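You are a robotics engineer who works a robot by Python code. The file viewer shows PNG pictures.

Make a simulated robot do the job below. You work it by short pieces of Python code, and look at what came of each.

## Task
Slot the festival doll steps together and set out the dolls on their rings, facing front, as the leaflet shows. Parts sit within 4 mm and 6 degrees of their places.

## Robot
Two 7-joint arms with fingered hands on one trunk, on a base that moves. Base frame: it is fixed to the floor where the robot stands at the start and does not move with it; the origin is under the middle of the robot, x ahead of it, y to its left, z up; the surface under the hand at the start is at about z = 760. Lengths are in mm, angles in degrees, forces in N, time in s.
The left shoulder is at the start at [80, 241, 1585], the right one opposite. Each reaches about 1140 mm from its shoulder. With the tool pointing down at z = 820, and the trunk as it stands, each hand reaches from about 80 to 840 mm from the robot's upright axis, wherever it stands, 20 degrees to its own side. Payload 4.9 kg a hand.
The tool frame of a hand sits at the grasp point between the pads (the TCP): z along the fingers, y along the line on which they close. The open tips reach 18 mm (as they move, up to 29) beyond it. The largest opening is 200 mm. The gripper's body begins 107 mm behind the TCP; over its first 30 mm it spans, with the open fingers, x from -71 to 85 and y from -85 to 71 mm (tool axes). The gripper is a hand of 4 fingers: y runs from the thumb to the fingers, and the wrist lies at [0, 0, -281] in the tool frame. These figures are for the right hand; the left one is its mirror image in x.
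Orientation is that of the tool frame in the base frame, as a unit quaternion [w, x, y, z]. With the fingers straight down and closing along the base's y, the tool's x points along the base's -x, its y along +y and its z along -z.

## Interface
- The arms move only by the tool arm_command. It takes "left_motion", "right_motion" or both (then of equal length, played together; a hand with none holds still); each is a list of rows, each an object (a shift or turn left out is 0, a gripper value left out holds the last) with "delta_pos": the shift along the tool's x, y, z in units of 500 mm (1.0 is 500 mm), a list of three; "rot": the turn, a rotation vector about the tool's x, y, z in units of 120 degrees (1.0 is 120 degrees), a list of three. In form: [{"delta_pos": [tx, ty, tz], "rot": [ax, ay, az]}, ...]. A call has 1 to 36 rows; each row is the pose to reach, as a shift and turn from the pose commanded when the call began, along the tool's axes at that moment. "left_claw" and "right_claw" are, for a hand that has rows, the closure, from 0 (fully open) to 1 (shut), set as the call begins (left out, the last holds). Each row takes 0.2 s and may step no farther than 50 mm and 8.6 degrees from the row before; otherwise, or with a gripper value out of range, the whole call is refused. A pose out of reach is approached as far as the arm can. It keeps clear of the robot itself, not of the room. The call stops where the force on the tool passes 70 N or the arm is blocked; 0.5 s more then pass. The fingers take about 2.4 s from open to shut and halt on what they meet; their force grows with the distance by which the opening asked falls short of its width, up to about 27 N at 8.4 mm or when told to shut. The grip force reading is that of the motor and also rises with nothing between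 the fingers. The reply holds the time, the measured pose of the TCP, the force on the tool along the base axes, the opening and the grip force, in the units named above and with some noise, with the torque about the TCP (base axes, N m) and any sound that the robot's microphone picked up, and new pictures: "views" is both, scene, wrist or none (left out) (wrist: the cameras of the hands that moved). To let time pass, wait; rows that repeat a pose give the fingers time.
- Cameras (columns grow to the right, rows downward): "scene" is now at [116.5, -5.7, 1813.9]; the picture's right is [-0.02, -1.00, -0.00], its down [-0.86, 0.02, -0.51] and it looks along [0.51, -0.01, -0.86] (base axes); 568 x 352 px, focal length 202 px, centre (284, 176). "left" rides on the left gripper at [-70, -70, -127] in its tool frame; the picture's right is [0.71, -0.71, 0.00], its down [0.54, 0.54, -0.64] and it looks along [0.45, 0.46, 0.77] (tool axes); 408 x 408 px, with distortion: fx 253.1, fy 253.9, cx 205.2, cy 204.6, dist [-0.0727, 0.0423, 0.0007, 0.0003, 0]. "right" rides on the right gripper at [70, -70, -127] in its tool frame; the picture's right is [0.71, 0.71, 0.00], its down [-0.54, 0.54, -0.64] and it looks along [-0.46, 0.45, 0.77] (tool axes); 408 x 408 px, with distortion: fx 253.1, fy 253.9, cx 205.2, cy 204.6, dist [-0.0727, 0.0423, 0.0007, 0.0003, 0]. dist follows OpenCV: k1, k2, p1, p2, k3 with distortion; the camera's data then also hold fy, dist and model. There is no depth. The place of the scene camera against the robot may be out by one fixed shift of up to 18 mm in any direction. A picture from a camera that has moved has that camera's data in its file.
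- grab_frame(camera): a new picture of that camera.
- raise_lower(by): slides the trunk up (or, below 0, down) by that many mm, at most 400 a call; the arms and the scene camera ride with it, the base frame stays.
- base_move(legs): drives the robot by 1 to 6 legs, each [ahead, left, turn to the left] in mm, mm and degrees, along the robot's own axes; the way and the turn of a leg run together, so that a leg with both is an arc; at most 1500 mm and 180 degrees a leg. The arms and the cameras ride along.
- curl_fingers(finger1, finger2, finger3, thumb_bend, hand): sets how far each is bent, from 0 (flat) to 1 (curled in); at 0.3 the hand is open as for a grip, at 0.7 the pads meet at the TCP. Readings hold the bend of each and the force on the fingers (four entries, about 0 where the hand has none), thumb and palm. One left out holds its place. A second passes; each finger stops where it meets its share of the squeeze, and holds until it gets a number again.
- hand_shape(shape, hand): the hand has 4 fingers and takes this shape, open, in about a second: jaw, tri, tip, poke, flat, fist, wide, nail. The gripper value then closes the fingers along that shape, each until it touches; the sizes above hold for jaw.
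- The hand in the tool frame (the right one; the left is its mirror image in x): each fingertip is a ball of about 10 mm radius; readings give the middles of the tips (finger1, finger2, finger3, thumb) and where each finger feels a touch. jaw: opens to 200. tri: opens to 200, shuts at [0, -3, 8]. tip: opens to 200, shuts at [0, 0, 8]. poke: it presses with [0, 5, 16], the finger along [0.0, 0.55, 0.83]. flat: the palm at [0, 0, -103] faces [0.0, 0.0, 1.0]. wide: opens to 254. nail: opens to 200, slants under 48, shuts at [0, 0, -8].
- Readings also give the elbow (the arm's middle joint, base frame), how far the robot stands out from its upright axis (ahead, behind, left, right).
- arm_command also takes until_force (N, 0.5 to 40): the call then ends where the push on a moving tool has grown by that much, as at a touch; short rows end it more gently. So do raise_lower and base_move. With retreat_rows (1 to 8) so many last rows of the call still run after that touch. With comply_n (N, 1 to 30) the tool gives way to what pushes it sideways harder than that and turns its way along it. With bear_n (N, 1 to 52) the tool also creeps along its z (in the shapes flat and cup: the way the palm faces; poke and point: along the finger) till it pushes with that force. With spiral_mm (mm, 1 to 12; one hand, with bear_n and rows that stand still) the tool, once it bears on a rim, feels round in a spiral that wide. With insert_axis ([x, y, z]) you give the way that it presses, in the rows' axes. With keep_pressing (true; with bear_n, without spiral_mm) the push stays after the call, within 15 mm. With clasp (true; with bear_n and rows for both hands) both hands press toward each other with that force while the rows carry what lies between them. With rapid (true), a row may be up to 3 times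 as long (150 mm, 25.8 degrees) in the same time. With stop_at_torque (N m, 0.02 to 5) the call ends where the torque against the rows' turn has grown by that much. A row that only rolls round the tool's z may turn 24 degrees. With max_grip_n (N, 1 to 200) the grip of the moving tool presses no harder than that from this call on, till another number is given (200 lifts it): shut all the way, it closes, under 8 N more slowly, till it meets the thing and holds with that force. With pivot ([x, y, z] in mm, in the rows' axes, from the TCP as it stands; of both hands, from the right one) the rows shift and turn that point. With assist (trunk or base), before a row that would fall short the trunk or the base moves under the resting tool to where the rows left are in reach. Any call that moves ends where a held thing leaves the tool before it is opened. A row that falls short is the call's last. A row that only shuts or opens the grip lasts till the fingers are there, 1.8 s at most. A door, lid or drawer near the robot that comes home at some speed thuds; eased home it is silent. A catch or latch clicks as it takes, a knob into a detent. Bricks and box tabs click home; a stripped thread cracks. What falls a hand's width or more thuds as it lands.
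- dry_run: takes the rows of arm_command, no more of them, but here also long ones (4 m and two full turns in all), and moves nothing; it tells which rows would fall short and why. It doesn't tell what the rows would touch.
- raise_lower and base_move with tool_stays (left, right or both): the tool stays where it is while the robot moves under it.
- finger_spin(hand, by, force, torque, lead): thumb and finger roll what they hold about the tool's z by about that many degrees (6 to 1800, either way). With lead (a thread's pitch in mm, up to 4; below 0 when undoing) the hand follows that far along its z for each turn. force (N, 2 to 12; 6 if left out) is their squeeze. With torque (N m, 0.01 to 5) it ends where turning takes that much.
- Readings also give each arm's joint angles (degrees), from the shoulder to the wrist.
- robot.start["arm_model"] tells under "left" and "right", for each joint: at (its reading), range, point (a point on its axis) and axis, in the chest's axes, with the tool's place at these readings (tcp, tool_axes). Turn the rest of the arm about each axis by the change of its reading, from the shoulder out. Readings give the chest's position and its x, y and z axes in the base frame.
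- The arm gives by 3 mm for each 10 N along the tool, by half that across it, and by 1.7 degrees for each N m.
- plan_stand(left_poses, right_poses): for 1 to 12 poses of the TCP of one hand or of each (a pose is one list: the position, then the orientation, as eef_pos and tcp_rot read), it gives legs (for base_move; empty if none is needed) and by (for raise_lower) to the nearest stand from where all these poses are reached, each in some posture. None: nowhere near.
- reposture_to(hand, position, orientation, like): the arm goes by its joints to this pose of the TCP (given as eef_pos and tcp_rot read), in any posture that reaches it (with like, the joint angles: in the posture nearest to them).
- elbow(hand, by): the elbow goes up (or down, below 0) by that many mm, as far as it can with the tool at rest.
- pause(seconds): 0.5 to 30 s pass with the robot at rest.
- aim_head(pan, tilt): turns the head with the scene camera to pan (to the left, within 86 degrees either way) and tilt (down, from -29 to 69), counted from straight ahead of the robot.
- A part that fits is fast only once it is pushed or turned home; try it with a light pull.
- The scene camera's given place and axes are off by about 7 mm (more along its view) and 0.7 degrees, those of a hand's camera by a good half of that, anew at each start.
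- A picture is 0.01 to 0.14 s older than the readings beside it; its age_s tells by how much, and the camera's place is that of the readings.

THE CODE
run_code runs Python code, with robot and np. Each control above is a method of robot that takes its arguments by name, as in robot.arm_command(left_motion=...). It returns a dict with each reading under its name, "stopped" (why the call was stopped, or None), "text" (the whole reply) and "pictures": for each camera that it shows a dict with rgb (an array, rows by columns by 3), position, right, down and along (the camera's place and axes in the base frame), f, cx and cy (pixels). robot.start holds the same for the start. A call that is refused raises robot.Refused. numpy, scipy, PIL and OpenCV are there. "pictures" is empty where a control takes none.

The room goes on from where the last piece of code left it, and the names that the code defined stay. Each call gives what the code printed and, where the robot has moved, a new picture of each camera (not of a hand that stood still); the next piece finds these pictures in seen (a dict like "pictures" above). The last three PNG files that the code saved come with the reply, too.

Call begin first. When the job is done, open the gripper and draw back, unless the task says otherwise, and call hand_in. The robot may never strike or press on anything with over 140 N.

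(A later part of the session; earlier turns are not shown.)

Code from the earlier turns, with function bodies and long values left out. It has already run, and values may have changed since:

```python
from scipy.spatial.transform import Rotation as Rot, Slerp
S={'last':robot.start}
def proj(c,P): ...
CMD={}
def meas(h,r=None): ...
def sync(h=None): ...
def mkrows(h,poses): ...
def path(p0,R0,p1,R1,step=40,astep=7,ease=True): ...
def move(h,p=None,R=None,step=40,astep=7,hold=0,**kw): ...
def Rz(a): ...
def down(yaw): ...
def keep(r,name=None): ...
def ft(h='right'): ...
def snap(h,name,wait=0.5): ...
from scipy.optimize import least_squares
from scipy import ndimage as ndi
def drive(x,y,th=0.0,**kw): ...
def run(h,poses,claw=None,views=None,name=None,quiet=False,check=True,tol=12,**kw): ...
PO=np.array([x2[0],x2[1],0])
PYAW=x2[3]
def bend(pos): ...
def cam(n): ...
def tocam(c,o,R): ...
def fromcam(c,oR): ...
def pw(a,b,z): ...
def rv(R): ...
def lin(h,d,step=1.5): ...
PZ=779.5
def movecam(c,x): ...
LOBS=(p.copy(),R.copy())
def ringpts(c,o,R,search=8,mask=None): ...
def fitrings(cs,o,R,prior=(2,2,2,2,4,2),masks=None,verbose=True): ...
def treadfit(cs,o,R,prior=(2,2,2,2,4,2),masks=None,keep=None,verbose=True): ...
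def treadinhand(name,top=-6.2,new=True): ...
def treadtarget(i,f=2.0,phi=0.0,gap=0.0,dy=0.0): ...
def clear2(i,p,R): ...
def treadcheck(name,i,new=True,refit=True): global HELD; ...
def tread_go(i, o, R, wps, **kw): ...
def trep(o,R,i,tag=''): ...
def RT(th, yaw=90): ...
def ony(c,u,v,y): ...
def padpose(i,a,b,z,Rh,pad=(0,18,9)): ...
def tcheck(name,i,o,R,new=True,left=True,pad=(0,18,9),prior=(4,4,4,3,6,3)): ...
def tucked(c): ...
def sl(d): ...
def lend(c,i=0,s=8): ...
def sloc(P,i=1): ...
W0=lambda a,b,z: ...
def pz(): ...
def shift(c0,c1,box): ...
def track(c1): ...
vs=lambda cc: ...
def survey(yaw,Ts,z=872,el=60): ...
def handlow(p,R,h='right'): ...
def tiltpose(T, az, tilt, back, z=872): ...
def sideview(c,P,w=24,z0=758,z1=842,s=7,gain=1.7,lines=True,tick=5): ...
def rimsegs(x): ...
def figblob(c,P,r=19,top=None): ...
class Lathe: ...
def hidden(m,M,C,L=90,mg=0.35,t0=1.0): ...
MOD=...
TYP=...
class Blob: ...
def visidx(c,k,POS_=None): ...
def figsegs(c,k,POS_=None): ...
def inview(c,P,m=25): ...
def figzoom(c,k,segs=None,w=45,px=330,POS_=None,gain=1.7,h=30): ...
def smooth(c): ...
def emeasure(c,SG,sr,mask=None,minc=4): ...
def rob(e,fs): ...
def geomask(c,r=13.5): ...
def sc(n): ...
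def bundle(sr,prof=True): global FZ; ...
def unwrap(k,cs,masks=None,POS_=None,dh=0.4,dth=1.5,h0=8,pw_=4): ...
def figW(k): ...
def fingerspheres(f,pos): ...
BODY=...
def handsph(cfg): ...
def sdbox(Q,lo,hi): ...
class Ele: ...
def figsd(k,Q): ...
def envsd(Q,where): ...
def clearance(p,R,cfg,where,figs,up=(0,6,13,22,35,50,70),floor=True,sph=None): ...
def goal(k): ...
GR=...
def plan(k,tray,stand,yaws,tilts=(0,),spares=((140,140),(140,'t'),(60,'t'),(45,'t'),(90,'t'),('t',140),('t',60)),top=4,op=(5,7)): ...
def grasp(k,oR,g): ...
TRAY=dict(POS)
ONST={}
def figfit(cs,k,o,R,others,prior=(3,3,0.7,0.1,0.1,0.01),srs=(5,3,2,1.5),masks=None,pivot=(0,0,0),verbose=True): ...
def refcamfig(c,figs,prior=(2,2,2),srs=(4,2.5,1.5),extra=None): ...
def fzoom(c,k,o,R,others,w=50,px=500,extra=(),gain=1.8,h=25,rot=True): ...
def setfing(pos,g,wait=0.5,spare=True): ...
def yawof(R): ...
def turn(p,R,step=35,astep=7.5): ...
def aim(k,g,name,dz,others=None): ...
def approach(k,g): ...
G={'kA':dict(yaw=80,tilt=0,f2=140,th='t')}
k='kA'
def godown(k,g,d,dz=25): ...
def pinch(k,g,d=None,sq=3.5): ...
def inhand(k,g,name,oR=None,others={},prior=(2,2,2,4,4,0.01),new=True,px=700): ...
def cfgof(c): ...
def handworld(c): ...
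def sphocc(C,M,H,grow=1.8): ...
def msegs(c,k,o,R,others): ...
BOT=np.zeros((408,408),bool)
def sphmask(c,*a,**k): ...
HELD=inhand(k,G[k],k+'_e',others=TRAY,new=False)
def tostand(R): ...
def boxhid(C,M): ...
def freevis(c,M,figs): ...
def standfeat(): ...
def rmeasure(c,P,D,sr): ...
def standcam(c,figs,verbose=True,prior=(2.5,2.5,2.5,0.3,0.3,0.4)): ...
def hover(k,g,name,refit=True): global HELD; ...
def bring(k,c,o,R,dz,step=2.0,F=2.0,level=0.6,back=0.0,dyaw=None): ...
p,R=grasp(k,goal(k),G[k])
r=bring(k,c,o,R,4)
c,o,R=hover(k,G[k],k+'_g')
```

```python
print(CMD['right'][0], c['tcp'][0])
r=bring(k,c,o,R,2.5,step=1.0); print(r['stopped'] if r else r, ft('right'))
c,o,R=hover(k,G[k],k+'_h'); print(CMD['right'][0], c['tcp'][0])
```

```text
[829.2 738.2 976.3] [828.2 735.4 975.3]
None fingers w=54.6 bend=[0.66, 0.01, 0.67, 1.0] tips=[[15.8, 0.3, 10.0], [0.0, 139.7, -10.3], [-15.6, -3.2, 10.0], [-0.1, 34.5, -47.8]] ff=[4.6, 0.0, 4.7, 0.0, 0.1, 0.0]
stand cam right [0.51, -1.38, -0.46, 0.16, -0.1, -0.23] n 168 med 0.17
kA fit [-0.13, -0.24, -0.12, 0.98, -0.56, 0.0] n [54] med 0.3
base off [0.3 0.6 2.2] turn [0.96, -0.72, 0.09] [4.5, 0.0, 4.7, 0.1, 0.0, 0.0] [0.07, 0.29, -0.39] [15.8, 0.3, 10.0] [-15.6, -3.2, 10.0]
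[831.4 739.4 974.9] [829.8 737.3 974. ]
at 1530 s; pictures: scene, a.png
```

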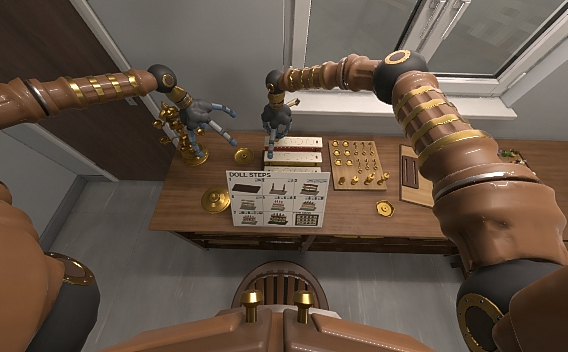

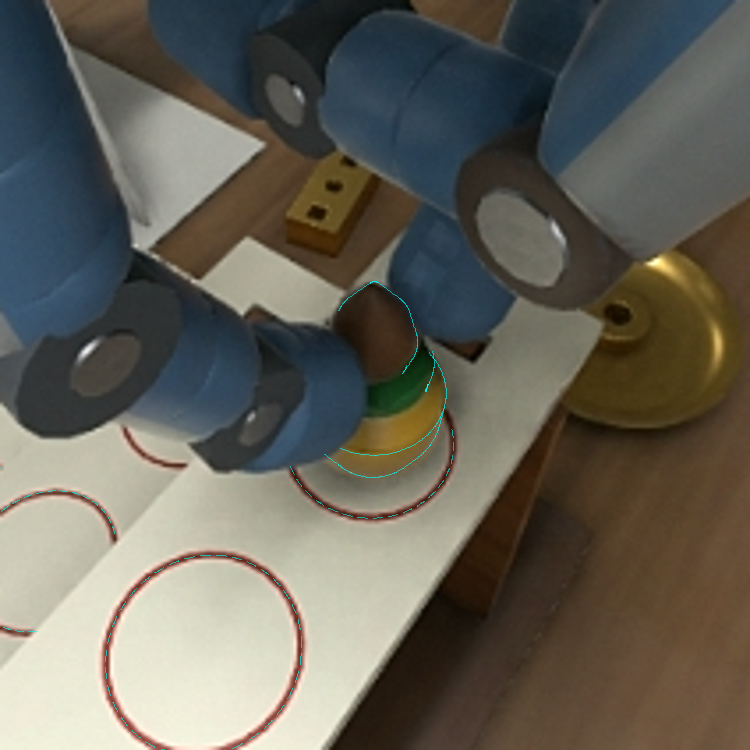

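```python
r=run('right',lin('right',[-0.2,-0.4,-4.5],0.35),until_force=1.3,quiet=True); print(r['stopped'], r['text'][:400])
q=keep(robot.pause(seconds=0.5)); print(q['right_mean force'])
c,o,R=hover(k,G[k],k+'_i'); print(CMD['right'][0], c['tcp'][0])
```

```text
right t=1532.4 p=[831.4 739.2 972.1] err=[0.2 0.2 1.7] aerr=[-0.2 -0.1  0.1] F=[0.5, -0.1, 1.4] T=[-0.02, 0.01, 0.0] w=54.9 ff=4.5 stop=stopped in row 10 (right hand): the force on the tool changed by as much as was asked; the commanded pose now lies on the row's line, as far along as the tool got
stopped in row 10 (right hand): the force on the tool changed by as much as was asked; the commanded pose now lies on the row's line, as far along as the tool got time_s: 1532.4
left_eef_pos: [759.3, 991.3, 1055.8]
left_tcp_rot: [0.152, 0.934, -0.314, 0.077]
left_force: [-0.3, -0.9, 0.9]
left_ft_torque: [0.02, -0.01, -0.01]
left_gripper_width: 198.0
left_finger_force: 0.1
left_shape: jaw
left_bend: [0.3, 0.3, 0.3, 0.31]
left_finger forces: [0.0, 0.0, 0.0, 0.1, 0.0, 0.0]
left_fingertips: [[-110.3, -0.1, 7.8], [0.4, 109.0, 7.8], [111.0, 0.4, 8.6], [0.0, -110.
[0.03, -0.02, 0.74]
stand cam right [-0.97, -1.54, -0.62, 0.12, -0.1, -0.23] n 158 med 0.16
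kA fit [-0.03, -0.08, 0.03, -0.11, -0.5, -0.0] n [54] med 0.28
base off [ 0.7  0.8 -0.3] turn [0.85, -1.23, 0.11] [5.0, 0.0, 5.1, 0.0, 0.0, 0.0] [0.06, 0.4, 1.16] [15.8, 0.3, 10.0] [-15.6, -3.2, 10.0]
[831.4 739.2 972.1] [830.3 737.7 971.5]
at 1533 s; pictures: scene, a.png
```

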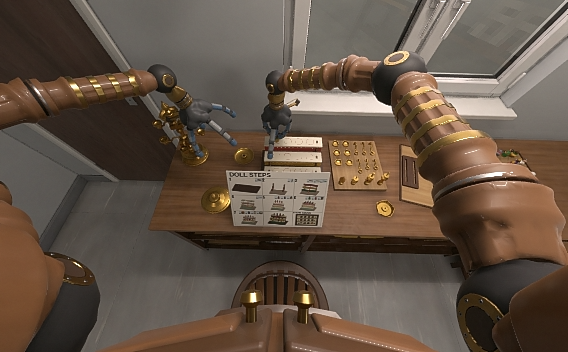

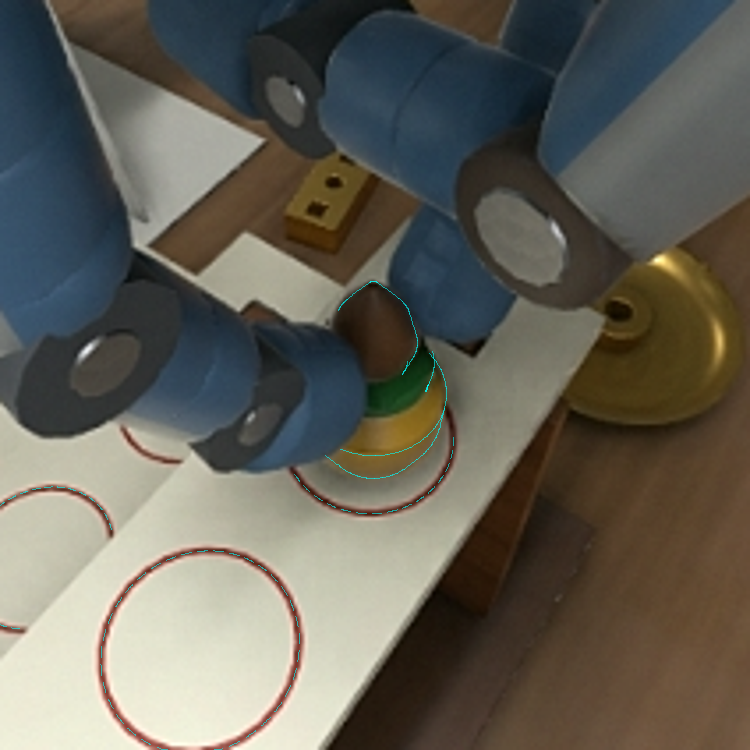

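```python
def release(k,g,steps=(-1.0,1.0,5.0)):
    r=GR[TYP[k]][1]+9
    for s in steps:
        setfing(r+s,g,wait=0,spare=False); q=S['last']; print(s,q['right_finger forces'],q['right_force'],q['right_fingertips'][0],q['right_fingertips'][2])
    q=keep(robot.pause(seconds=0.5)); print(q['right_finger forces'],q['right_mean force'],q['right_fingertips'][0],q['right_fingertips'][2])
def onstand(k,name,oR=None,w=75):
    c=cam(snap('right',name)); o,R=oR or ONST.get(k,goal(k))
    c=standcam(c,{**ONST,k:(o,R)}); o=np.r_[o[:2],goal(k)[0][2]]; R=Rz(np.degrees(np.arctan2(R[1,0],R[0,0])))
    o,R=figfit([c],k,o,R,ONST,prior=(2,2,0.1,0.01,0.01,4 if TYP[k]=='ele' else 0.01),srs=(3,2,1.5)); ONST[k]=(o,R)
    go,gR=goal(k); print(k,'stands off',(Rz(-PYAW)@(o-go)).round(1),'turn',rv(R@gR.T)); fzoom(c,k,o,R,ONST,w=w,px=750,extra=c['rings'],gain=1.4).save('a.png'); return c
release(k,G[k]); c=onstand(k,k+'_j',(o,R))
```

```text
fingers w=54.1 bend=[0.66, 0.01, 0.67, 1.0] tips=[[18.3, 0.8, 9.1], [0.0, 139.7, -10.3], [-17.2, 0.2, 7.5], [0.7, 33.8, -47.6]] ff=[0.1, 0.1, 0.1, 0.1, 0.0, 0.0]
-1.0 [0.1, 0.1, 0.1, 0.1, 0.0, 0.0] [0.7, -0.7, -0.1] [18.3, 0.8, 9.1] [-17.2, 0.2, 7.5]
fingers w=54.1 bend=[0.66, 0.01, 0.66, 0.99] tips=[[19.9, -0.6, 7.6], [0.0, 139.7, -10.3], [-19.9, -0.2, 9.6], [0.4, 35.0, -49.0]] ff=[0.1, 0.1, 0.0, 0.1, 0.0, 0.0]
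1.0 [0.1, 0.1, 0.0, 0.1, 0.0, 0.0] [0.1, 0.0, 0.9] [19.9, -0.6, 7.6] [-19.9, -0.2, 9.6]
fingers w=55.1 bend=[0.65, 0.01, 0.65, 1.0] tips=[[22.3, 0.5, 7.5], [0.0, 139.7, -10.3], [-21.9, -0.2, 9.0], [0.4, 34.0, -48.7]] ff=[0.0, 0.0, 0.0, 0.0, 0.0, 0.1]
5.0 [0.0, 0.0, 0.0, 0.0, 0.0, 0.1] [0.4, 0.3, 0.3] [22.3, 0.5, 7.5] [-21.9, -0.2, 9.0]
[0.1, 0.1, 0.0, 0.0, 0.1, 0.1] [0.03, 0.62, 0.42] [22.3, 0.5, 7.5] [-21.9, -0.2, 9.0]
stand cam right [-0.93, -1.68, -0.59, 0.19, -0.11, -0.2] n 146 med 0.17
kA fit [-2.23, -0.79, 0.0, -0.0, -0.0, -0.0] n [60] med 0.37
kA stands off [-1.5 -0.   0. ] turn [-0.0, -0.0, 0.1]
at 1537 s; pictures: scene, a.png
```

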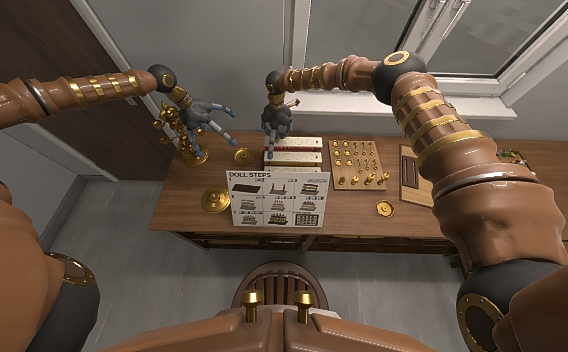

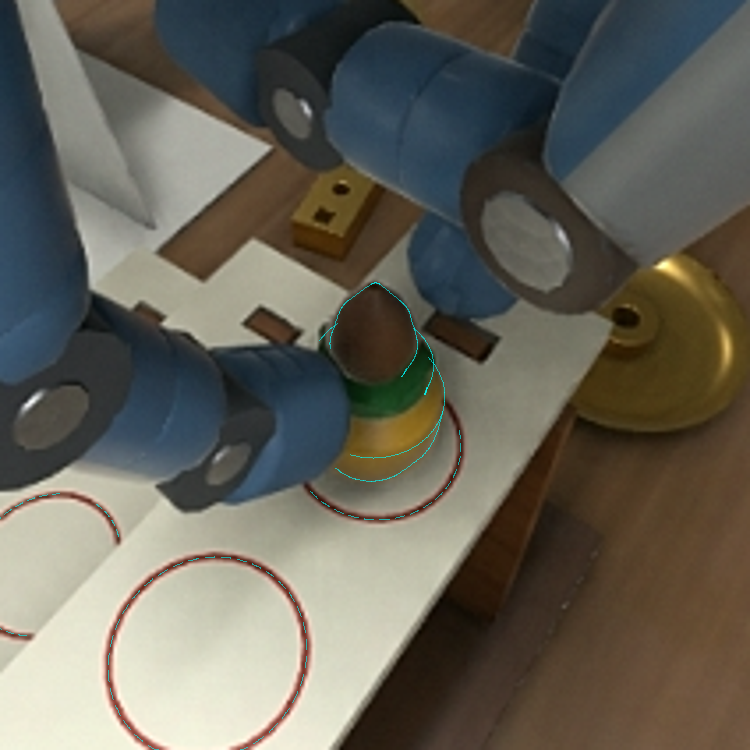

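```python
run('right',lin('right',[0,0,22],2.0),until_force=2.0,quiet=True); print(ft('right'))
run('right',lin('right',[0,0,20],5.0),quiet=True)
c=onstand(k,k+'_k')
```

```text
fingers w=54.5 bend=[0.65, 0.01, 0.65, 1.0] tips=[[22.3, 0.5, 7.5], [0.0, 139.7, -10.3], [-21.9, -0.2, 9.0], [0.3, 34.2, -48.5]] ff=[0.1, 0.0, 0.0, 0.0, 0.0, 0.0]
stand cam right [-0.69, -0.02, -0.27, 0.09, -0.03, -0.2] n 205 med 0.2
kA fit [0.01, -0.33, 0.0, -0.0, -0.0, 0.0] n [78] med 0.34
kA stands off [-1.5 -0.3  0. ] turn [-0.0, -0.0, 0.1]
at 1542 s; pictures: scene, right, a.png
```

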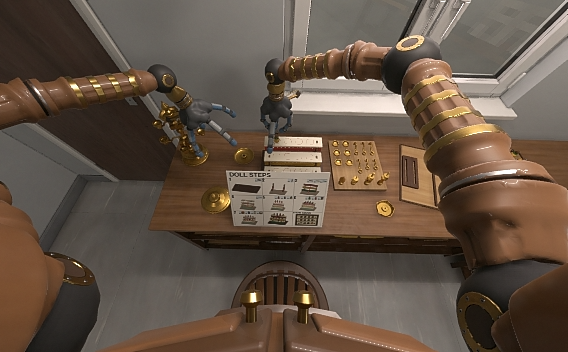

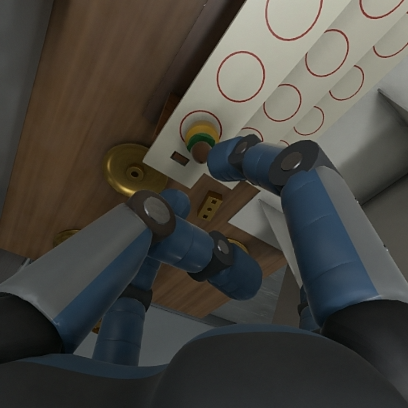

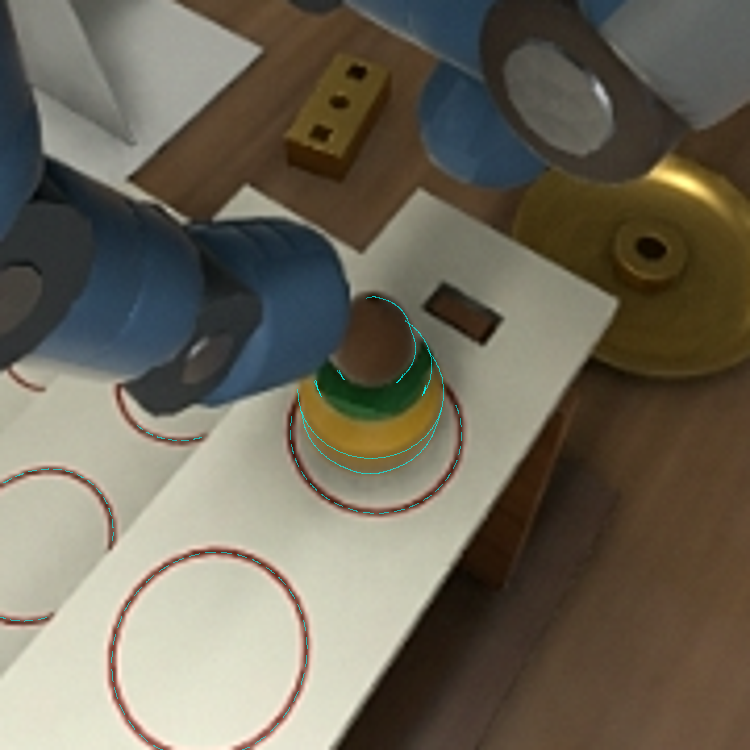

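```python
print(G, GR, LOBS)
def totray(yaw=None):
    p=CMD['right'][0]; move('right',[p[0],p[1],1085],step=15,quiet=True); b=S['last']['robot x, y, heading']
    turn([750,b[1]-130,1085],down(yaw) if yaw is not None else CMD['right'][1],step=30,astep=7.5); drive(40,-130); print(ft('right'))
move('left',LOBS[0]+[0,35,150],LOBS[1],quiet=True)
k='kB'
for x in plan(k,TRAY,ONST,range(-180,180,15),spares=((140,'t'),),top=8): print(x)
```

```text
{'kA': {'yaw': 80, 'tilt': 0, 'f2': 140, 'th': 't'}} {'king': ((0, 0, 53.6), 8.4), 'queen': ((0, 0, 50), 8.4), 'lady': ((0, 0, 47.5), 8.5), 'sit': ((0, 0, 35.5), 8.8), 'kal': ((0, 0, 38.0), 8.1), 'bowl': ((0, 0, 16.5), 14.4), 'ele': ((-6.5, 0, 27), 12)} (array([717.6, 949.6, 926.1]), array([[ 0.8, -0.6,  0. ],
       [-0.6, -0.8, -0.3],
       [ 0.2,  0.2, -0.9]]))
(15.5, {'yaw': -30, 'tilt': 0, 'f2': 140, 'th': 't'}, 'green', 15.5, 'stand', 25.7, 25.7)
(15.5, {'yaw': 150, 'tilt': 0, 'f2': 140, 'th': 't'}, 'green', 15.5, 'stand', 25.7, 25.7)
(10.3, {'yaw': -15, 'tilt': 0, 'f2': 140, 'th': 't'}, 'white', 10.3, 'stand', 25.7, 25.7)
(10.3, {'yaw': 165, 'tilt': 0, 'f2': 140, 'th': 't'}, 'white', 10.3, 'stand', 25.7, 25.7)
(9.5, {'yaw': -45, 'tilt': 0, 'f2': 140, 'th': 't'}, 'green', 9.5, 'stand', 25.7, 25.7)
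(9.5, {'yaw': 135, 'tilt': 0, 'f2': 140, 'th': 't'}, 'green', 9.5, 'stand', 25.7, 25.7)
(5.9, {'yaw': -135, 'tilt': 0, 'f2': 140, 'th': 't'}, 'green', 5.9, 'stand', 25.7, 25.7)
(5.4, {'yaw': -150, 'tilt': 0, 'f2': 140, 'th': 't'}, 'white', 5.4, 'stand', 25.7, 25.7)
at 1542 s; pictures: scene, left
```

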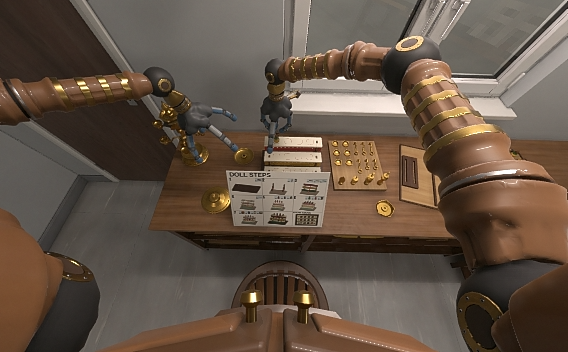

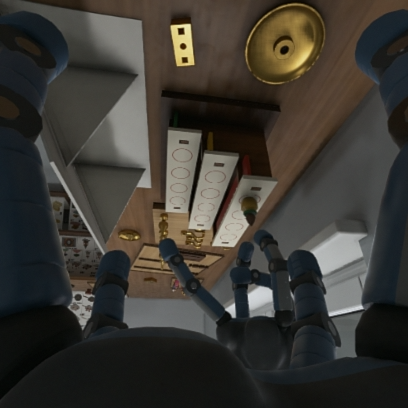

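```python
p,R=meas('left') if callable(meas) else None
tips=p+np.array(S['last']['left_fingertips'])@R.T; print(tips.round(0))
assert tips[:,2].min()>1025
G['kB']=dict(yaw=-30,tilt=0,f2=140,th='t')
totray(-30)
d,c=approach(k,G[k])
```

```text
[[ 632. 1040. 1040.]
 [ 653.  895. 1092.]
 [ 807.  914. 1093.]
 [ 787. 1061. 1041.]]
base [49.3, -117.8, -0.2] None L [ 709.9  160.4 1074. ] R [ 744.9 -241.6 1086.9]
fingers w=54.8 bend=[0.65, 0.01, 0.65, 0.99] tips=[[22.3, 0.5, 7.5], [0.0, 139.7, -10.3], [-21.9, -0.2, 9.0], [0.2, 34.9, -49.1]] ff=[0.0, 0.0, 0.0, 0.1, 0.0, 0.0]
fingers w=55.9 bend=[0.64, 0.01, 0.64, 1.0] tips=[[25.0, 0.2, 7.8], [0.0, 139.7, -10.3], [-24.9, 0.6, 9.7], [0.5, 33.9, -49.7]] ff=[0.0, 0.0, 0.0, 0.0, 0.0, 0.1]
fingers w=56.2 bend=[0.64, 0.01, 0.64, 0.99] tips=[[25.0, 0.2, 7.8], [0.0, 139.7, -10.3], [-24.9, 0.6, 9.7], [0.1, 35.2, -49.0]] ff=[0.0, 0.0, 0.1, 0.0, 0.0, 0.0]
Traceback (most recent call last):
  File "code227", line 6, in <module>
    d,c=approach(k,G[k])
        ~~~~~~~~^^^^^^^^
  File "code212", line 56, in approach
    move('right',p+[0,0,50],R,step=20,quiet=True); move('right',p+[0,0,25],R,step=6,until_force=2.5,quiet=True)
    ~~~~^^^^^^^^^^^^^^^^^^^^^^^^^^^^^^^^^^^^^^^^^
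  File "code4", line 45, in move
    return run(h,ps,**kw)
  File "code40", line 10, in run
    if 'every row is in reach' not in t: raise Abort(t)
                                         ^^^^^^^^^^^^^^
Abort: right hand would fall short: row 5 (row 5: the arm is stretched; short by 5.0 mm and 0.0 degrees; the last pose is in reach with the trunk moved by -50.0 mm; with assist the robot looks for a place from which the rows are in reach)
right fingertips at the last pose, as now bent (base frame): [[843.0, -625.0, 854.0], [935.0, -516.0, 873.0], [887.0, -650.0, 853.0], [882.0, -607.0, 911.0]]
at 1561 s; pictures: scene, right, left
```

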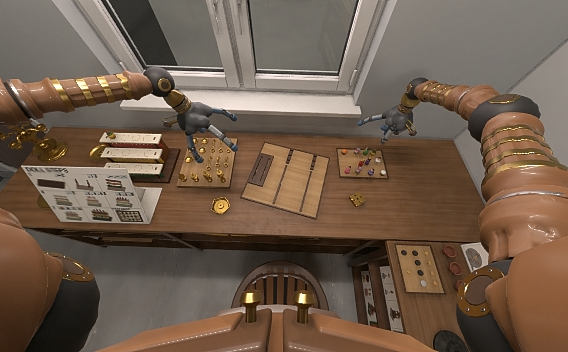

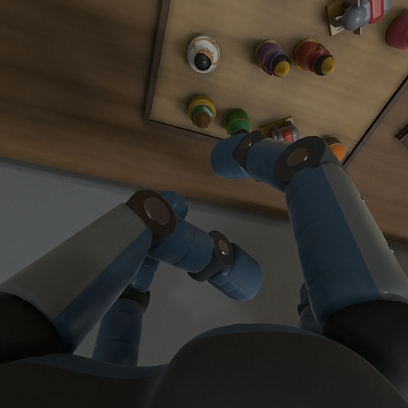

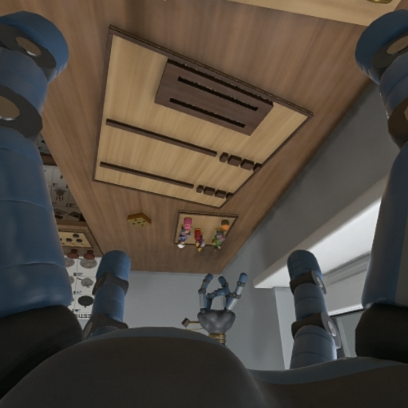

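```python
move('right',[800,-520,980],quiet=True); drive(45,-230)
p,R=grasp(k,TRAY[k],G[k]); print(p, S['last']['chest position'] if 'chest position' in S['last'] else [x for x in S['last'] if 'chest' in x])
```

```text
base [47.6, -224.0, 0.1] None L [ 707.2   49.9 1074.2] R [ 794.3 -628.1  976.1]
[ 866.1 -637.1  814.5] [51.5, -222.3, 1505.0]
at 1564 s; pictures: scene, right, left
```

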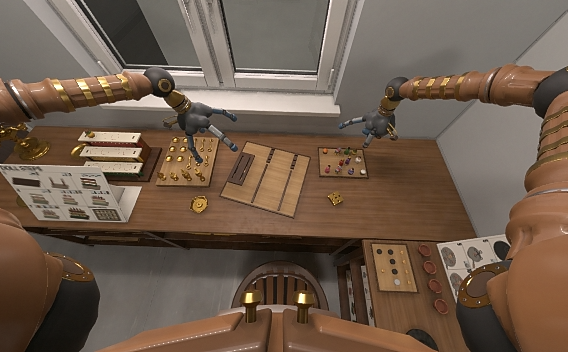

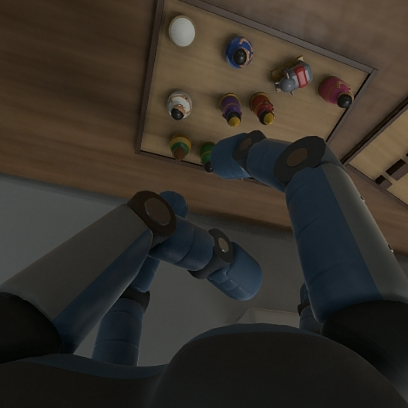

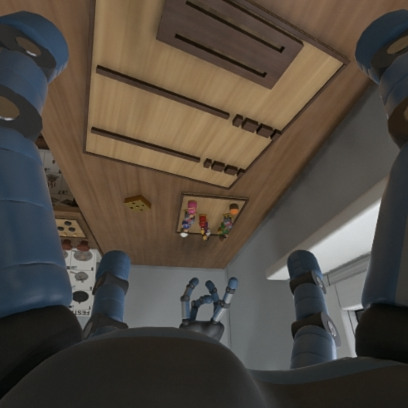

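```python
def reach(p,R):
    p0,R0=CMD['right']; t=robot.dry_run(right_motion=mkrows('right',path(p0,R0,np.array(p,float),R,45,8,False)[:36]))['text']; return t
t=reach(p-[0,0,5],R); print(t[:400])
if 'every row is in reach' in t: d,c=approach(k,G[k])
```

```text
right hand would fall short: row 5 (row 5: the arm is stretched; short by 4.0 mm and 0.0 degrees; the last pose is in reach with the trunk moved by -50.0 mm; with assist the robot looks for a place from which the rows are in reach)
right fingertips at the last pose, as now bent (base frame): [[845.0, -627.0, 802.0], [936.0, -518.0, 820.0], [888.0, -652.0, 801.0], [883.0, -610.0, 858.0]]
at 1564 s; pictures: scene
```

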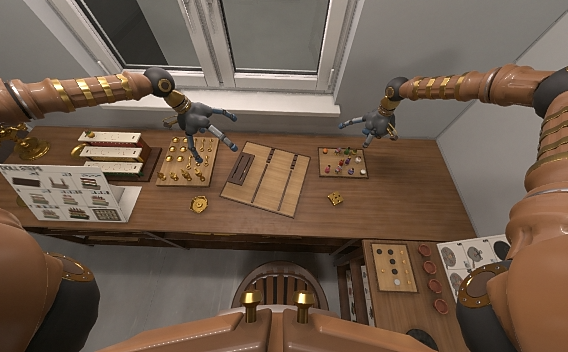

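```python
def trunk(z,stay='both'):
    by=z-S['last']['chest position'][2]
    if abs(by)>12:
        kw=dict(tool_stays=stay) if stay else {}
        r=keep(robot.raise_lower(by=float(by),**kw)); keep(robot.pause(seconds=0.5)); sync(); print('trunk',S['last']['chest position'],r['stopped'],'L',meas('left')[0],'R',meas('right')[0],S['last']['right_elbow'])
trunk(1435)
t=reach(p-[0,0,5],R); print(t[:400])
if 'every row is in reach' in t: d,c=approach(k,G[k])
```

```text
trunk [52.3, -224.1, 1434.7] None L [ 706.6   48.9 1075.5] R [ 794.9 -627.9  977.3] [457.8, -763.1, 1477.7]
every row is in reach
right fingertips at the last pose, as now bent (base frame): [[844.0, -627.0, 801.0], [936.0, -518.0, 819.0], [887.0, -652.0, 800.0], [883.0, -609.0, 858.0]]
fingers w=56.1 bend=[0.64, 0.01, 0.64, 1.0] tips=[[25.0, 0.2, 7.8], [0.0, 139.7, -10.3], [-24.9, 0.6, 9.7], [0.0, 33.8, -48.8]] ff=[0.1, 0.1, 0.0, 0.0, 0.0, 0.0]
fingers w=56.0 bend=[0.64, 0.01, 0.64, 0.99] tips=[[25.0, 0.2, 7.8], [0.0, 139.7, -10.3], [-24.9, 0.6, 9.7], [0.5, 35.4, -49.4]] ff=[0.1, 0.0, 0.1, 0.0, 0.0, 0.0]
cam shift [ 0.9 -0.1 -0.3] from 6 figures
kB fit [-0.29, -0.09, -0.02, -0.0, 0.0, -0.0] n [59] med 0.41
off [-0.8  2.8  1.7] turn [-0.11, 0.03, -0.2]
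at 1576 s; pictures: scene, right, a.png
```

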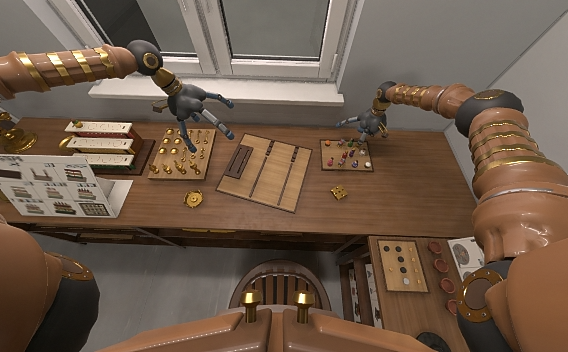

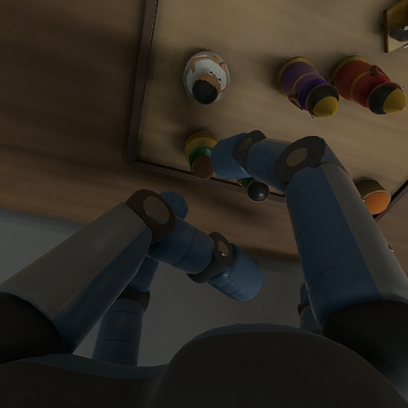

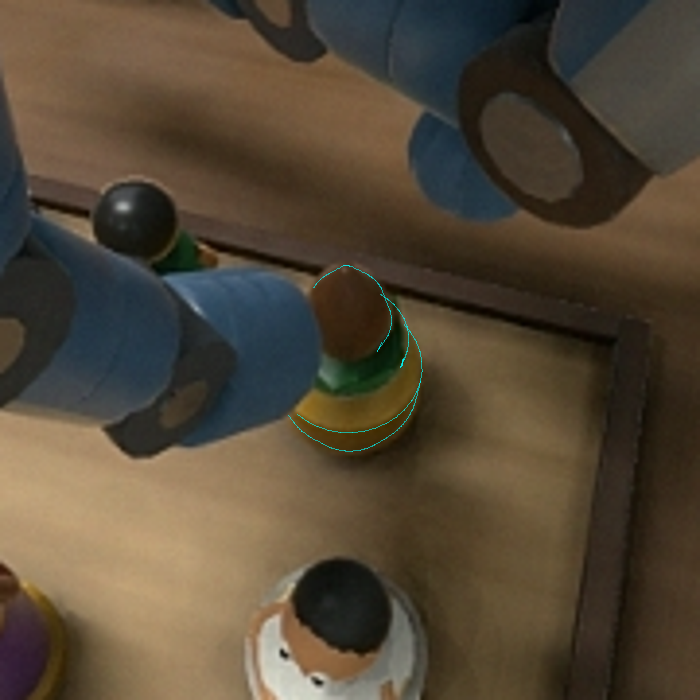

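```python
d,c=godown(k,G[k],d)
if np.abs(d).max()<3: q=pinch(k,G[k],d*0.6,sq=1.7); HELD=inhand(k,G[k],k+'_c',others=TRAY)
```

```text
cam shift [1.4 0.5 0.3] from 6 figures
kB fit [-0.09, -0.07, 0.02, -0.0, 0.0, 0.0] n [67] med 0.43
off [-0.2 -1.  -0.5] turn [-0.11, 0.03, -0.2]
fingers w=54.1 bend=[0.66, 0.01, 0.66, 1.0] tips=[[19.4, -0.2, 8.4], [0.0, 139.7, -10.3], [-20.1, -0.3, 8.5], [-0.6, 33.9, -47.8]] ff=[0.1, 0.1, 0.0, 0.0, 0.0, 0.0]
fingers w=53.0 bend=[0.68, 0.01, 0.67, 0.99] tips=[[17.1, -1.0, 6.7], [0.0, 139.7, -10.3], [-16.8, 0.3, 7.7], [-0.2, 34.4, -48.6]] ff=[0.9, 0.0, 0.9, 0.0, 0.0, 0.0]
fingers w=54.0 bend=[0.67, 0.01, 0.67, 0.99] tips=[[18.4, -0.2, 7.1], [0.0, 139.7, -10.3], [-17.7, 0.0, 8.6], [-0.2, 34.4, -48.6]] ff=[0.4, 0.0, 0.4, 0.0, 0.1, 0.0]
[0.7, 0.0, 0.6, 0.0, 0.0, 0.0] [[9.3, 0.0, 9.6], None, [-8.5, 0.8, 10.8], None] [-0.43, 0.14, -0.22] [17.0, 1.4, 7.3] [-17.6, -0.3, 8.3]
kB fit [0.68, -1.29, 0.52, -1.34, 3.01, -0.0] n [54] med 0.3
grip point in tool [-1.2 -0.8 10.5] axis [3.  1.2] base z 766.4 [0.9, 0.0, 0.9, 0.0, 0.0, 0.0] [[9.5, -0.9, 11.4], None, [-8.9, -0.4, 11.8], None] [0.16, 0.02, -0.17]
at 1585 s; pictures: scene, right, a.png
```

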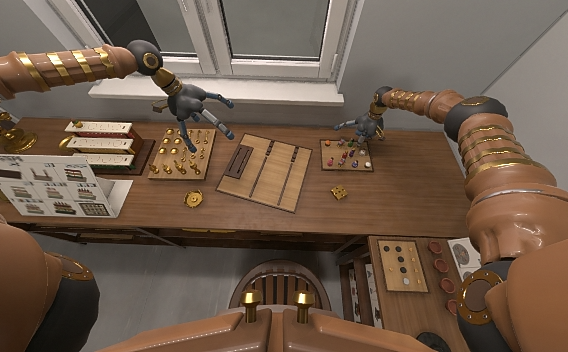

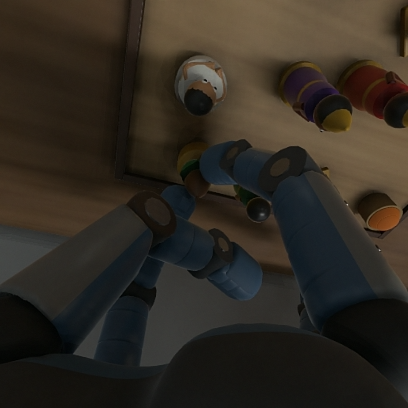

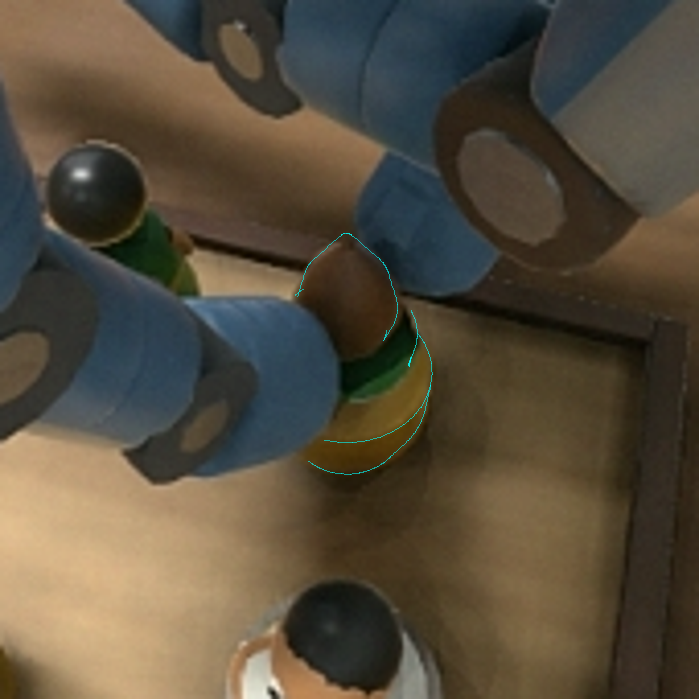

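```python
for i in range(2):
    q=keep(robot.pause(seconds=0.6)); print(q['right_finger forces'],q['right_mean force'],q['right_fingertips'][0],q['right_fingertips'][2])
print([ (x,round(float(bend(x)),4)) for x in (25,20,17,15.4,14,13)])
```

```text
[0.9, 0.1, 1.0, 0.0, 0.0, 0.0] [0.41, -0.1, 0.22] [16.8, -1.2, 7.9] [-17.6, -0.3, 8.3]
[0.8, 0.1, 0.9, 0.0, 0.1, 0.0] [-0.44, -0.03, -0.16] [16.8, -1.2, 7.9] [-17.6, -0.3, 8.3]
[(25, 0.64), (20, 0.66), (17, 0.672), (15.4, 0.6784), (14, 0.684), (13, 0.688)]
at 1586 s; pictures: scene
```

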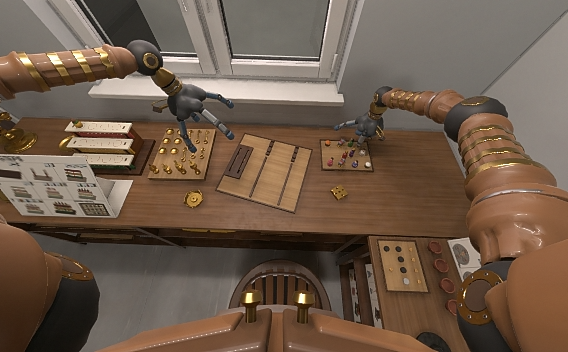

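```python
def sqz(pos,wait=0.6):
    keep(robot.curl_fingers(hand='right',finger1=float(bend(pos)),finger3=float(bend(pos)))); q=keep(robot.pause(seconds=wait)); f=q['right_finger forces']
    print('pos',round(pos,1),f,q['right_mean force'],q['right_fingertips'][0],q['right_fingertips'][2],q['right_touch']); return (f[0]+f[2])/2
sqz(14.4)
```

```text
pos 14.4 [5.3, 0.1, 5.7, 0.0, 0.0, 0.0] [-0.1, -0.24, 2.18] [15.8, 1.9, 10.1] [-15.1, 0.3, 10.4] [[9.0, 0.4, 12.0], None, [-7.9, 0.2, 12.4], None]
at 1588 s; pictures: scene
```

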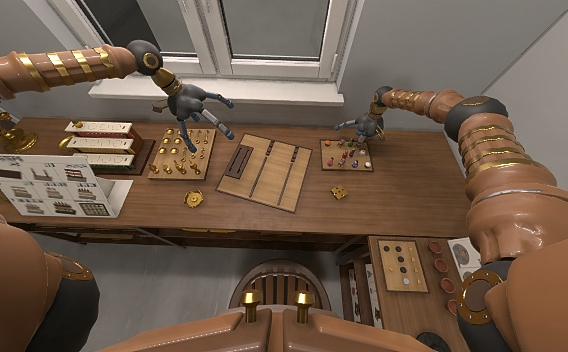

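```python
run('right',lin('right',[0,0,12],1.0),quiet=True); keep(robot.pause(seconds=0.5))
HELD=inhand(k,G[k],k+'_d',others=TRAY); print(ft('right'))
```

```text
kB fit [0.34, -0.95, -0.4, 2.01, 3.08, 0.0] n [48] med 0.38
grip point in tool [-0.8 -0.7 11.4] axis [ 3.1 -2.1] base z 777.1 [4.2, 0.0, 4.2, 0.1, 0.0, 0.0] [[9.0, 1.3, 11.3], None, [-9.3, 0.2, 12.3], None] [-0.18, -0.32, -0.19]
fingers w=53.6 bend=[0.67, 0.01, 0.67, 0.99] tips=[[16.1, 1.7, 9.0], [0.0, 139.7, -10.3], [-15.1, 0.3, 10.4], [-1.2, 35.2, -49.5]] ff=[4.2, 0.0, 4.2, 0.1, 0.0, 0.0]
at 1591 s; pictures: scene, right, a.png
```

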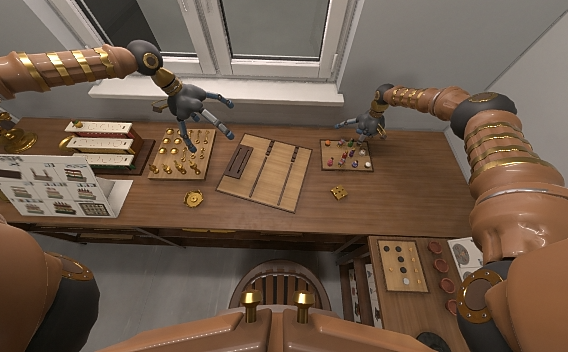

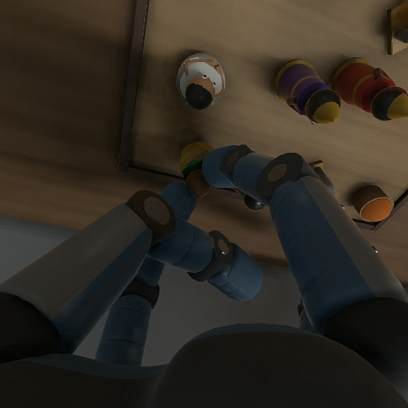

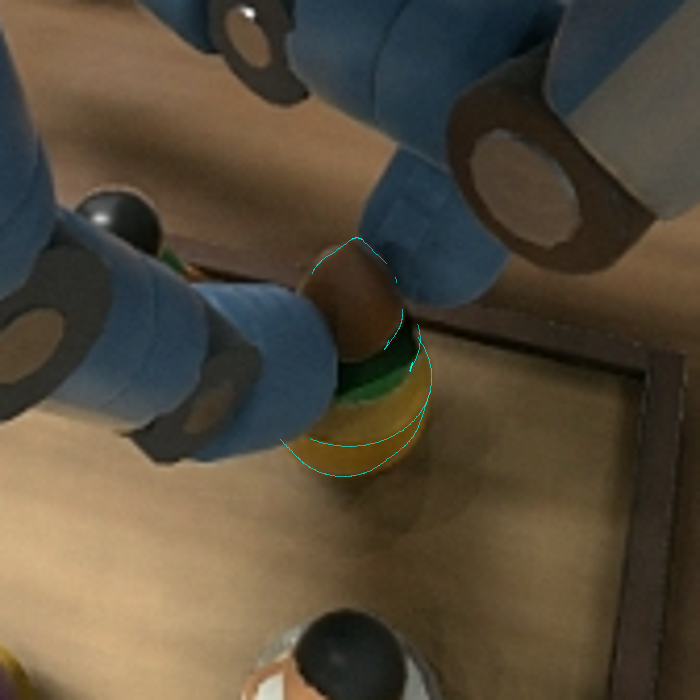

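```python
def tostand(R,y=715):
    run('right',lin('right',[0,0,75],6),quiet=True); p=CMD['right'][0]
    move('right',[p[0],p[1],990],step=20,quiet=True); b=S['last']['robot x, y, heading']
    turn([750,b[1]-130,1085],R,step=25,astep=5); trunk(1505); drive(50,y); print(ft('right'))
def overring(k,g,h=28,back=0):
    p,R=grasp(k,goal(k),g); pc=CMD['right'][0]
    move('right',[p[0]-back,p[1],pc[2]],R,step=20,astep=5,quiet=True); move('right',p+[-back,0,max(h,75)],R,step=15,quiet=True)
    move('right',p+[-back,0,h],R,step=5,until_force=2.5,quiet=True)
del TRAY[k]; tostand(grasp(k,goal(k),G[k])[1]); overring(k,G[k]); c,o,R=hover(k,G[k],k+'_e')
```

```text
trunk [50.6, -221.8, 1503.8] None L [ 705.9   50.5 1074.7] R [ 751.1 -354.5 1082.9] [535.1, -568.1, 1656.9]
base [52.6, 706.9, -0.1] None L [ 713.2  981.2 1075.6] R [ 756.3  573.4 1083.2]
fingers w=53.3 bend=[0.67, 0.01, 0.67, 0.99] tips=[[16.1, 1.7, 9.0], [0.0, 139.7, -10.3], [-15.8, -0.9, 10.1], [0.4, 34.7, -48.9]] ff=[3.9, 0.0, 4.0, 0.0, 0.0, 0.0]
stand cam right [1.21, 0.02, -0.64, -0.14, -0.12, -0.13] n 239 med 0.18
kB fit [-0.07, -0.04, -0.03, 0.01, -0.29, 0.0] n [50] med 0.26
base off [ 0.1  2.3 25.2] turn [1.76, 2.43, -0.43] [3.9, 0.0, 4.0, 0.1, 0.0, 0.0] [0.09, -0.02, -0.28] [16.1, 1.7, 9.0] [-15.8, -0.9, 10.1]
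at 1614 s; pictures: scene, right, left, a.png
```

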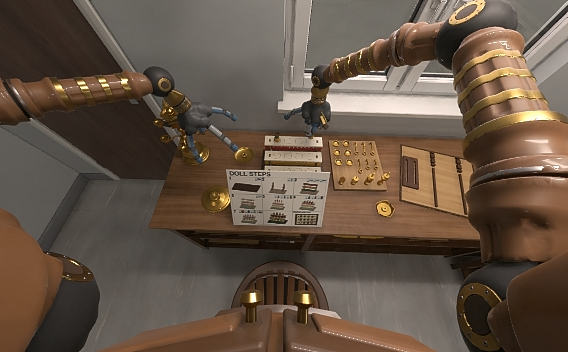

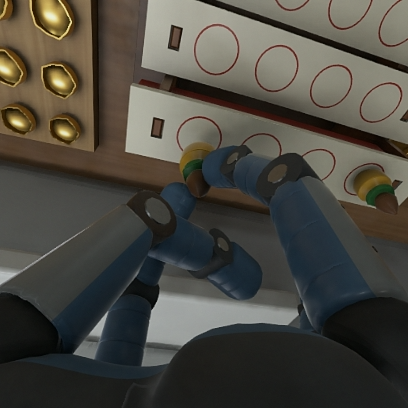

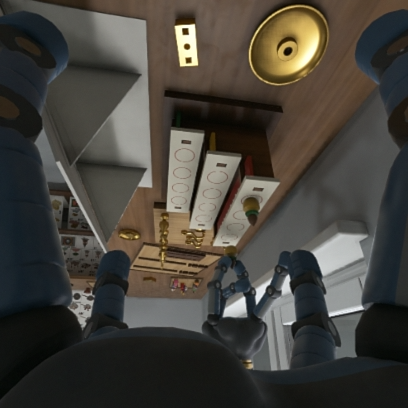

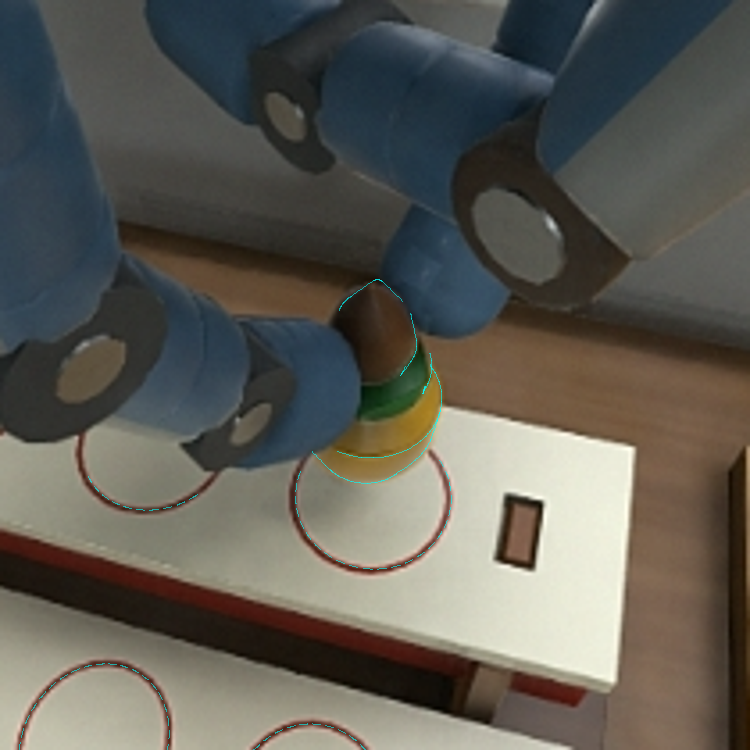

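```python
def settle(k,g,c,o,R,tag='s',level=0.6):
    go,gR=goal(k)
    r=bring(k,c,o,R,4,level=level); assert not r['stopped'],r['stopped']
    c,o,R=hover(k,g,k+'_'+tag+'1')
    for i in range(2):
        if np.hypot(*(o-go)[:2])<0.9: break
        r=bring(k,c,o,R,3,step=1.0,level=0); assert not r['stopped'],r['stopped']
        c,o,R=hover(k,g,k+'_'+tag+'2')
    dz=(o-go)[2]
    r=run('right',lin('right',[0,0,-dz-2.0],0.35),until_force=1.3,quiet=True); print('touch',r['stopped'] and r['stopped'][:30])
    keep(robot.pause(seconds=0.5))
    return hover(k,g,k+'_'+tag+'3')
c,o,R=settle(k,G[k],c,o,R)
```

```text
stand cam right [0.64, 0.85, -1.09, -0.18, -0.13, -0.19] n 199 med 0.15
kB fit [-0.05, 0.03, 0.05, 0.06, 0.2, 0.0] n [53] med 0.32
base off [0.3 1.2 4.1] turn [1.05, 1.53, 0.04] [3.9, 0.0, 4.0, 0.1, 0.0, 0.0] [-0.21, -0.01, -0.33] [16.1, 1.7, 9.0] [-15.8, -0.9, 10.1]
stand cam right [1.16, 1.34, -1.13, -0.18, -0.2, -0.21] n 198 med 0.14
kB fit [-0.01, -0.05, 0.05, -0.04, 0.05, 0.0] n [53] med 0.33
base off [-1.1  0.1  3.3] turn [0.99, 1.51, 0.03] [3.8, 0.1, 3.9, 0.0, 0.1, 0.0] [0.14, -0.16, -0.45] [16.1, 1.7, 9.0] [-15.8, -0.9, 10.1]
stand cam right [1.0, 1.03, -1.27, -0.17, -0.09, -0.19] n 196 med 0.14
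kB fit [-0.03, -0.01, 0.04, 0.11, 0.02, 0.0] n [53] med 0.31
base off [0.3 0.1 2.3] turn [1.13, 1.65, 0.04] [3.9, 0.0, 4.0, 0.0, 0.1, 0.0] [-0.16, -0.16, -0.49] [16.1, 1.7, 9.0] [-15.8, -0.9, 10.1]
right t=1623.0 p=[828.2 567.  972.7] err=[-0.7  0.9  2.1] aerr=[ 0.1  0.2 -0.1] F=[-0.9, 0.5, 0.5] T=[0.02, 0.03, 0.02] w=53.1 ff=4.3 stop=stopped in row 12 (right hand): the force on the tool changed by as much as was asked; the commanded pose now lies on the row's line, as far along as the tool got
touch stopped in row 12 (right hand)
stand cam right [0.88, 0.97, -1.28, -0.12, -0.08, -0.2] n 187 med 0.13
kB fit [-0.02, 0.13, 0.06, -0.24, 0.1, 0.0] n [48] med 0.33
base off [-1.  -1.3 -0.3] turn [0.92, 1.72, 0.06] [4.2, 0.0, 4.1, 0.0, 0.0, 0.1] [0.08, -0.03, 0.26] [16.1, 1.7, 9.0] [-15.8, -0.9, 10.1]
at 1624 s; pictures: scene, right, a.png
```

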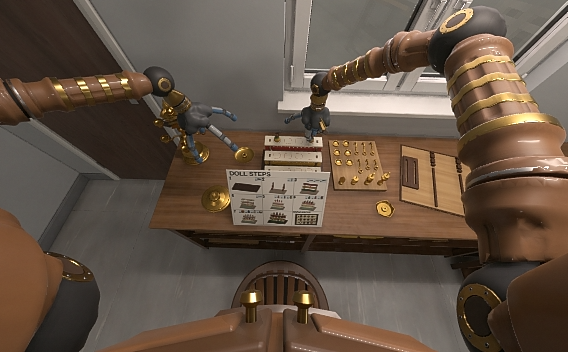

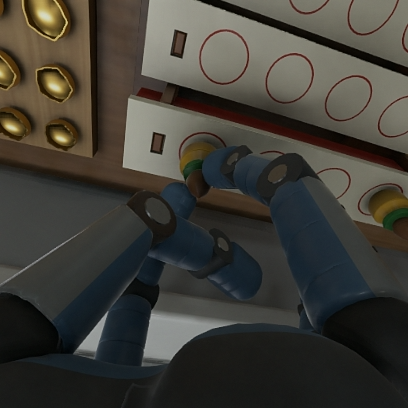

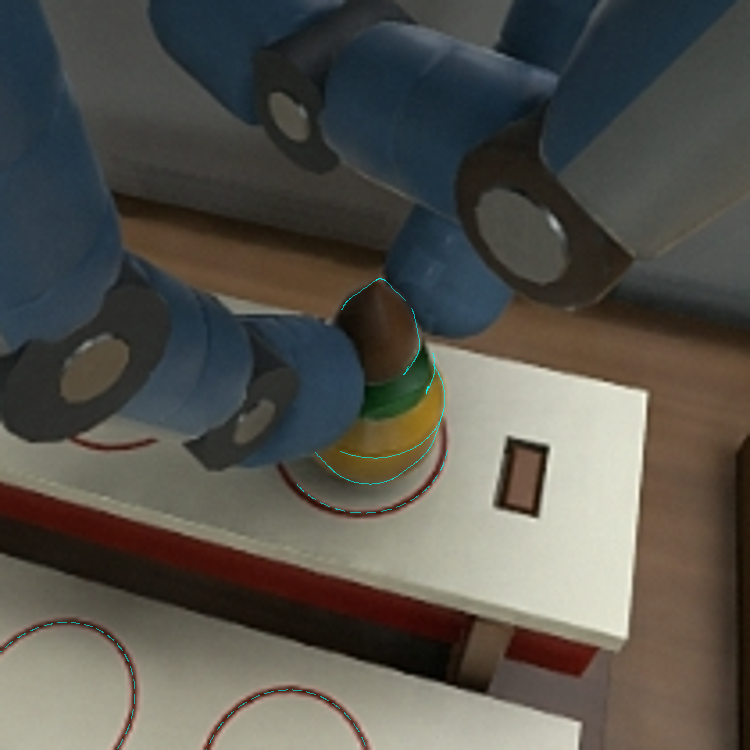

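```python
def letgo(k,g,oR,steps=(-0.5,5.0)):
    release(k,g,steps); c=onstand(k,k+'_r1',oR)
    r=run('right',lin('right',[0,0,24],2.0),until_force=2.0,quiet=True); assert not r['stopped'],r['stopped']
    run('right',lin('right',[0,0,18],5.0),quiet=True); return onstand(k,k+'_r2')
c=letgo(k,G[k],(o,R))
```

```text
fingers w=53.8 bend=[0.67, 0.01, 0.67, 1.0] tips=[[17.7, -0.4, 7.6], [0.0, 139.7, -10.3], [-18.3, 0.5, 7.9], [-0.1, 34.8, -48.6]] ff=[0.0, 0.0, 0.1, 0.0, 0.0, 0.1]
-0.5 [0.0, 0.0, 0.1, 0.0, 0.0, 0.1] [0.1, -0.4, 0.1] [17.7, -0.4, 7.6] [-18.3, 0.5, 7.9]
fingers w=54.8 bend=[0.65, 0.01, 0.65, 1.0] tips=[[21.9, 0.1, 8.1], [0.0, 139.7, -10.3], [-21.9, 0.4, 7.4], [-0.1, 34.8, -48.6]] ff=[0.0, 0.0, 0.0, 0.0, 0.1, 0.0]
5.0 [0.0, 0.0, 0.0, 0.0, 0.1, 0.0] [0.2, -0.4, 0.2] [21.9, 0.1, 8.1] [-21.9, 0.4, 7.4]
[0.1, 0.0, 0.1, 0.1, 0.0, 0.0] [-0.03, 0.09, -0.21] [21.9, 0.1, 8.1] [-21.9, 0.4, 7.4]
stand cam right [0.68, 1.08, -1.08, -0.14, -0.21, -0.18] n 176 med 0.09
kB fit [-0.02, -1.11, 0.0, 0.0, 0.0, -0.0] n [61] med 0.4
kB stands off [-1.  -2.4  0. ] turn [0.0, 0.0, 0.08]
stand cam right [0.06, 0.3, -0.03, -0.1, -0.14, -0.16] n 219 med 0.14
kB fit [-0.45, -0.32, 0.0, -0.0, 0.0, -0.0] n [80] med 0.34
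kB stands off [-1.5 -2.7  0. ] turn [-0.0, 0.0, 0.08]
at 1632 s; pictures: scene, right, a.png
```

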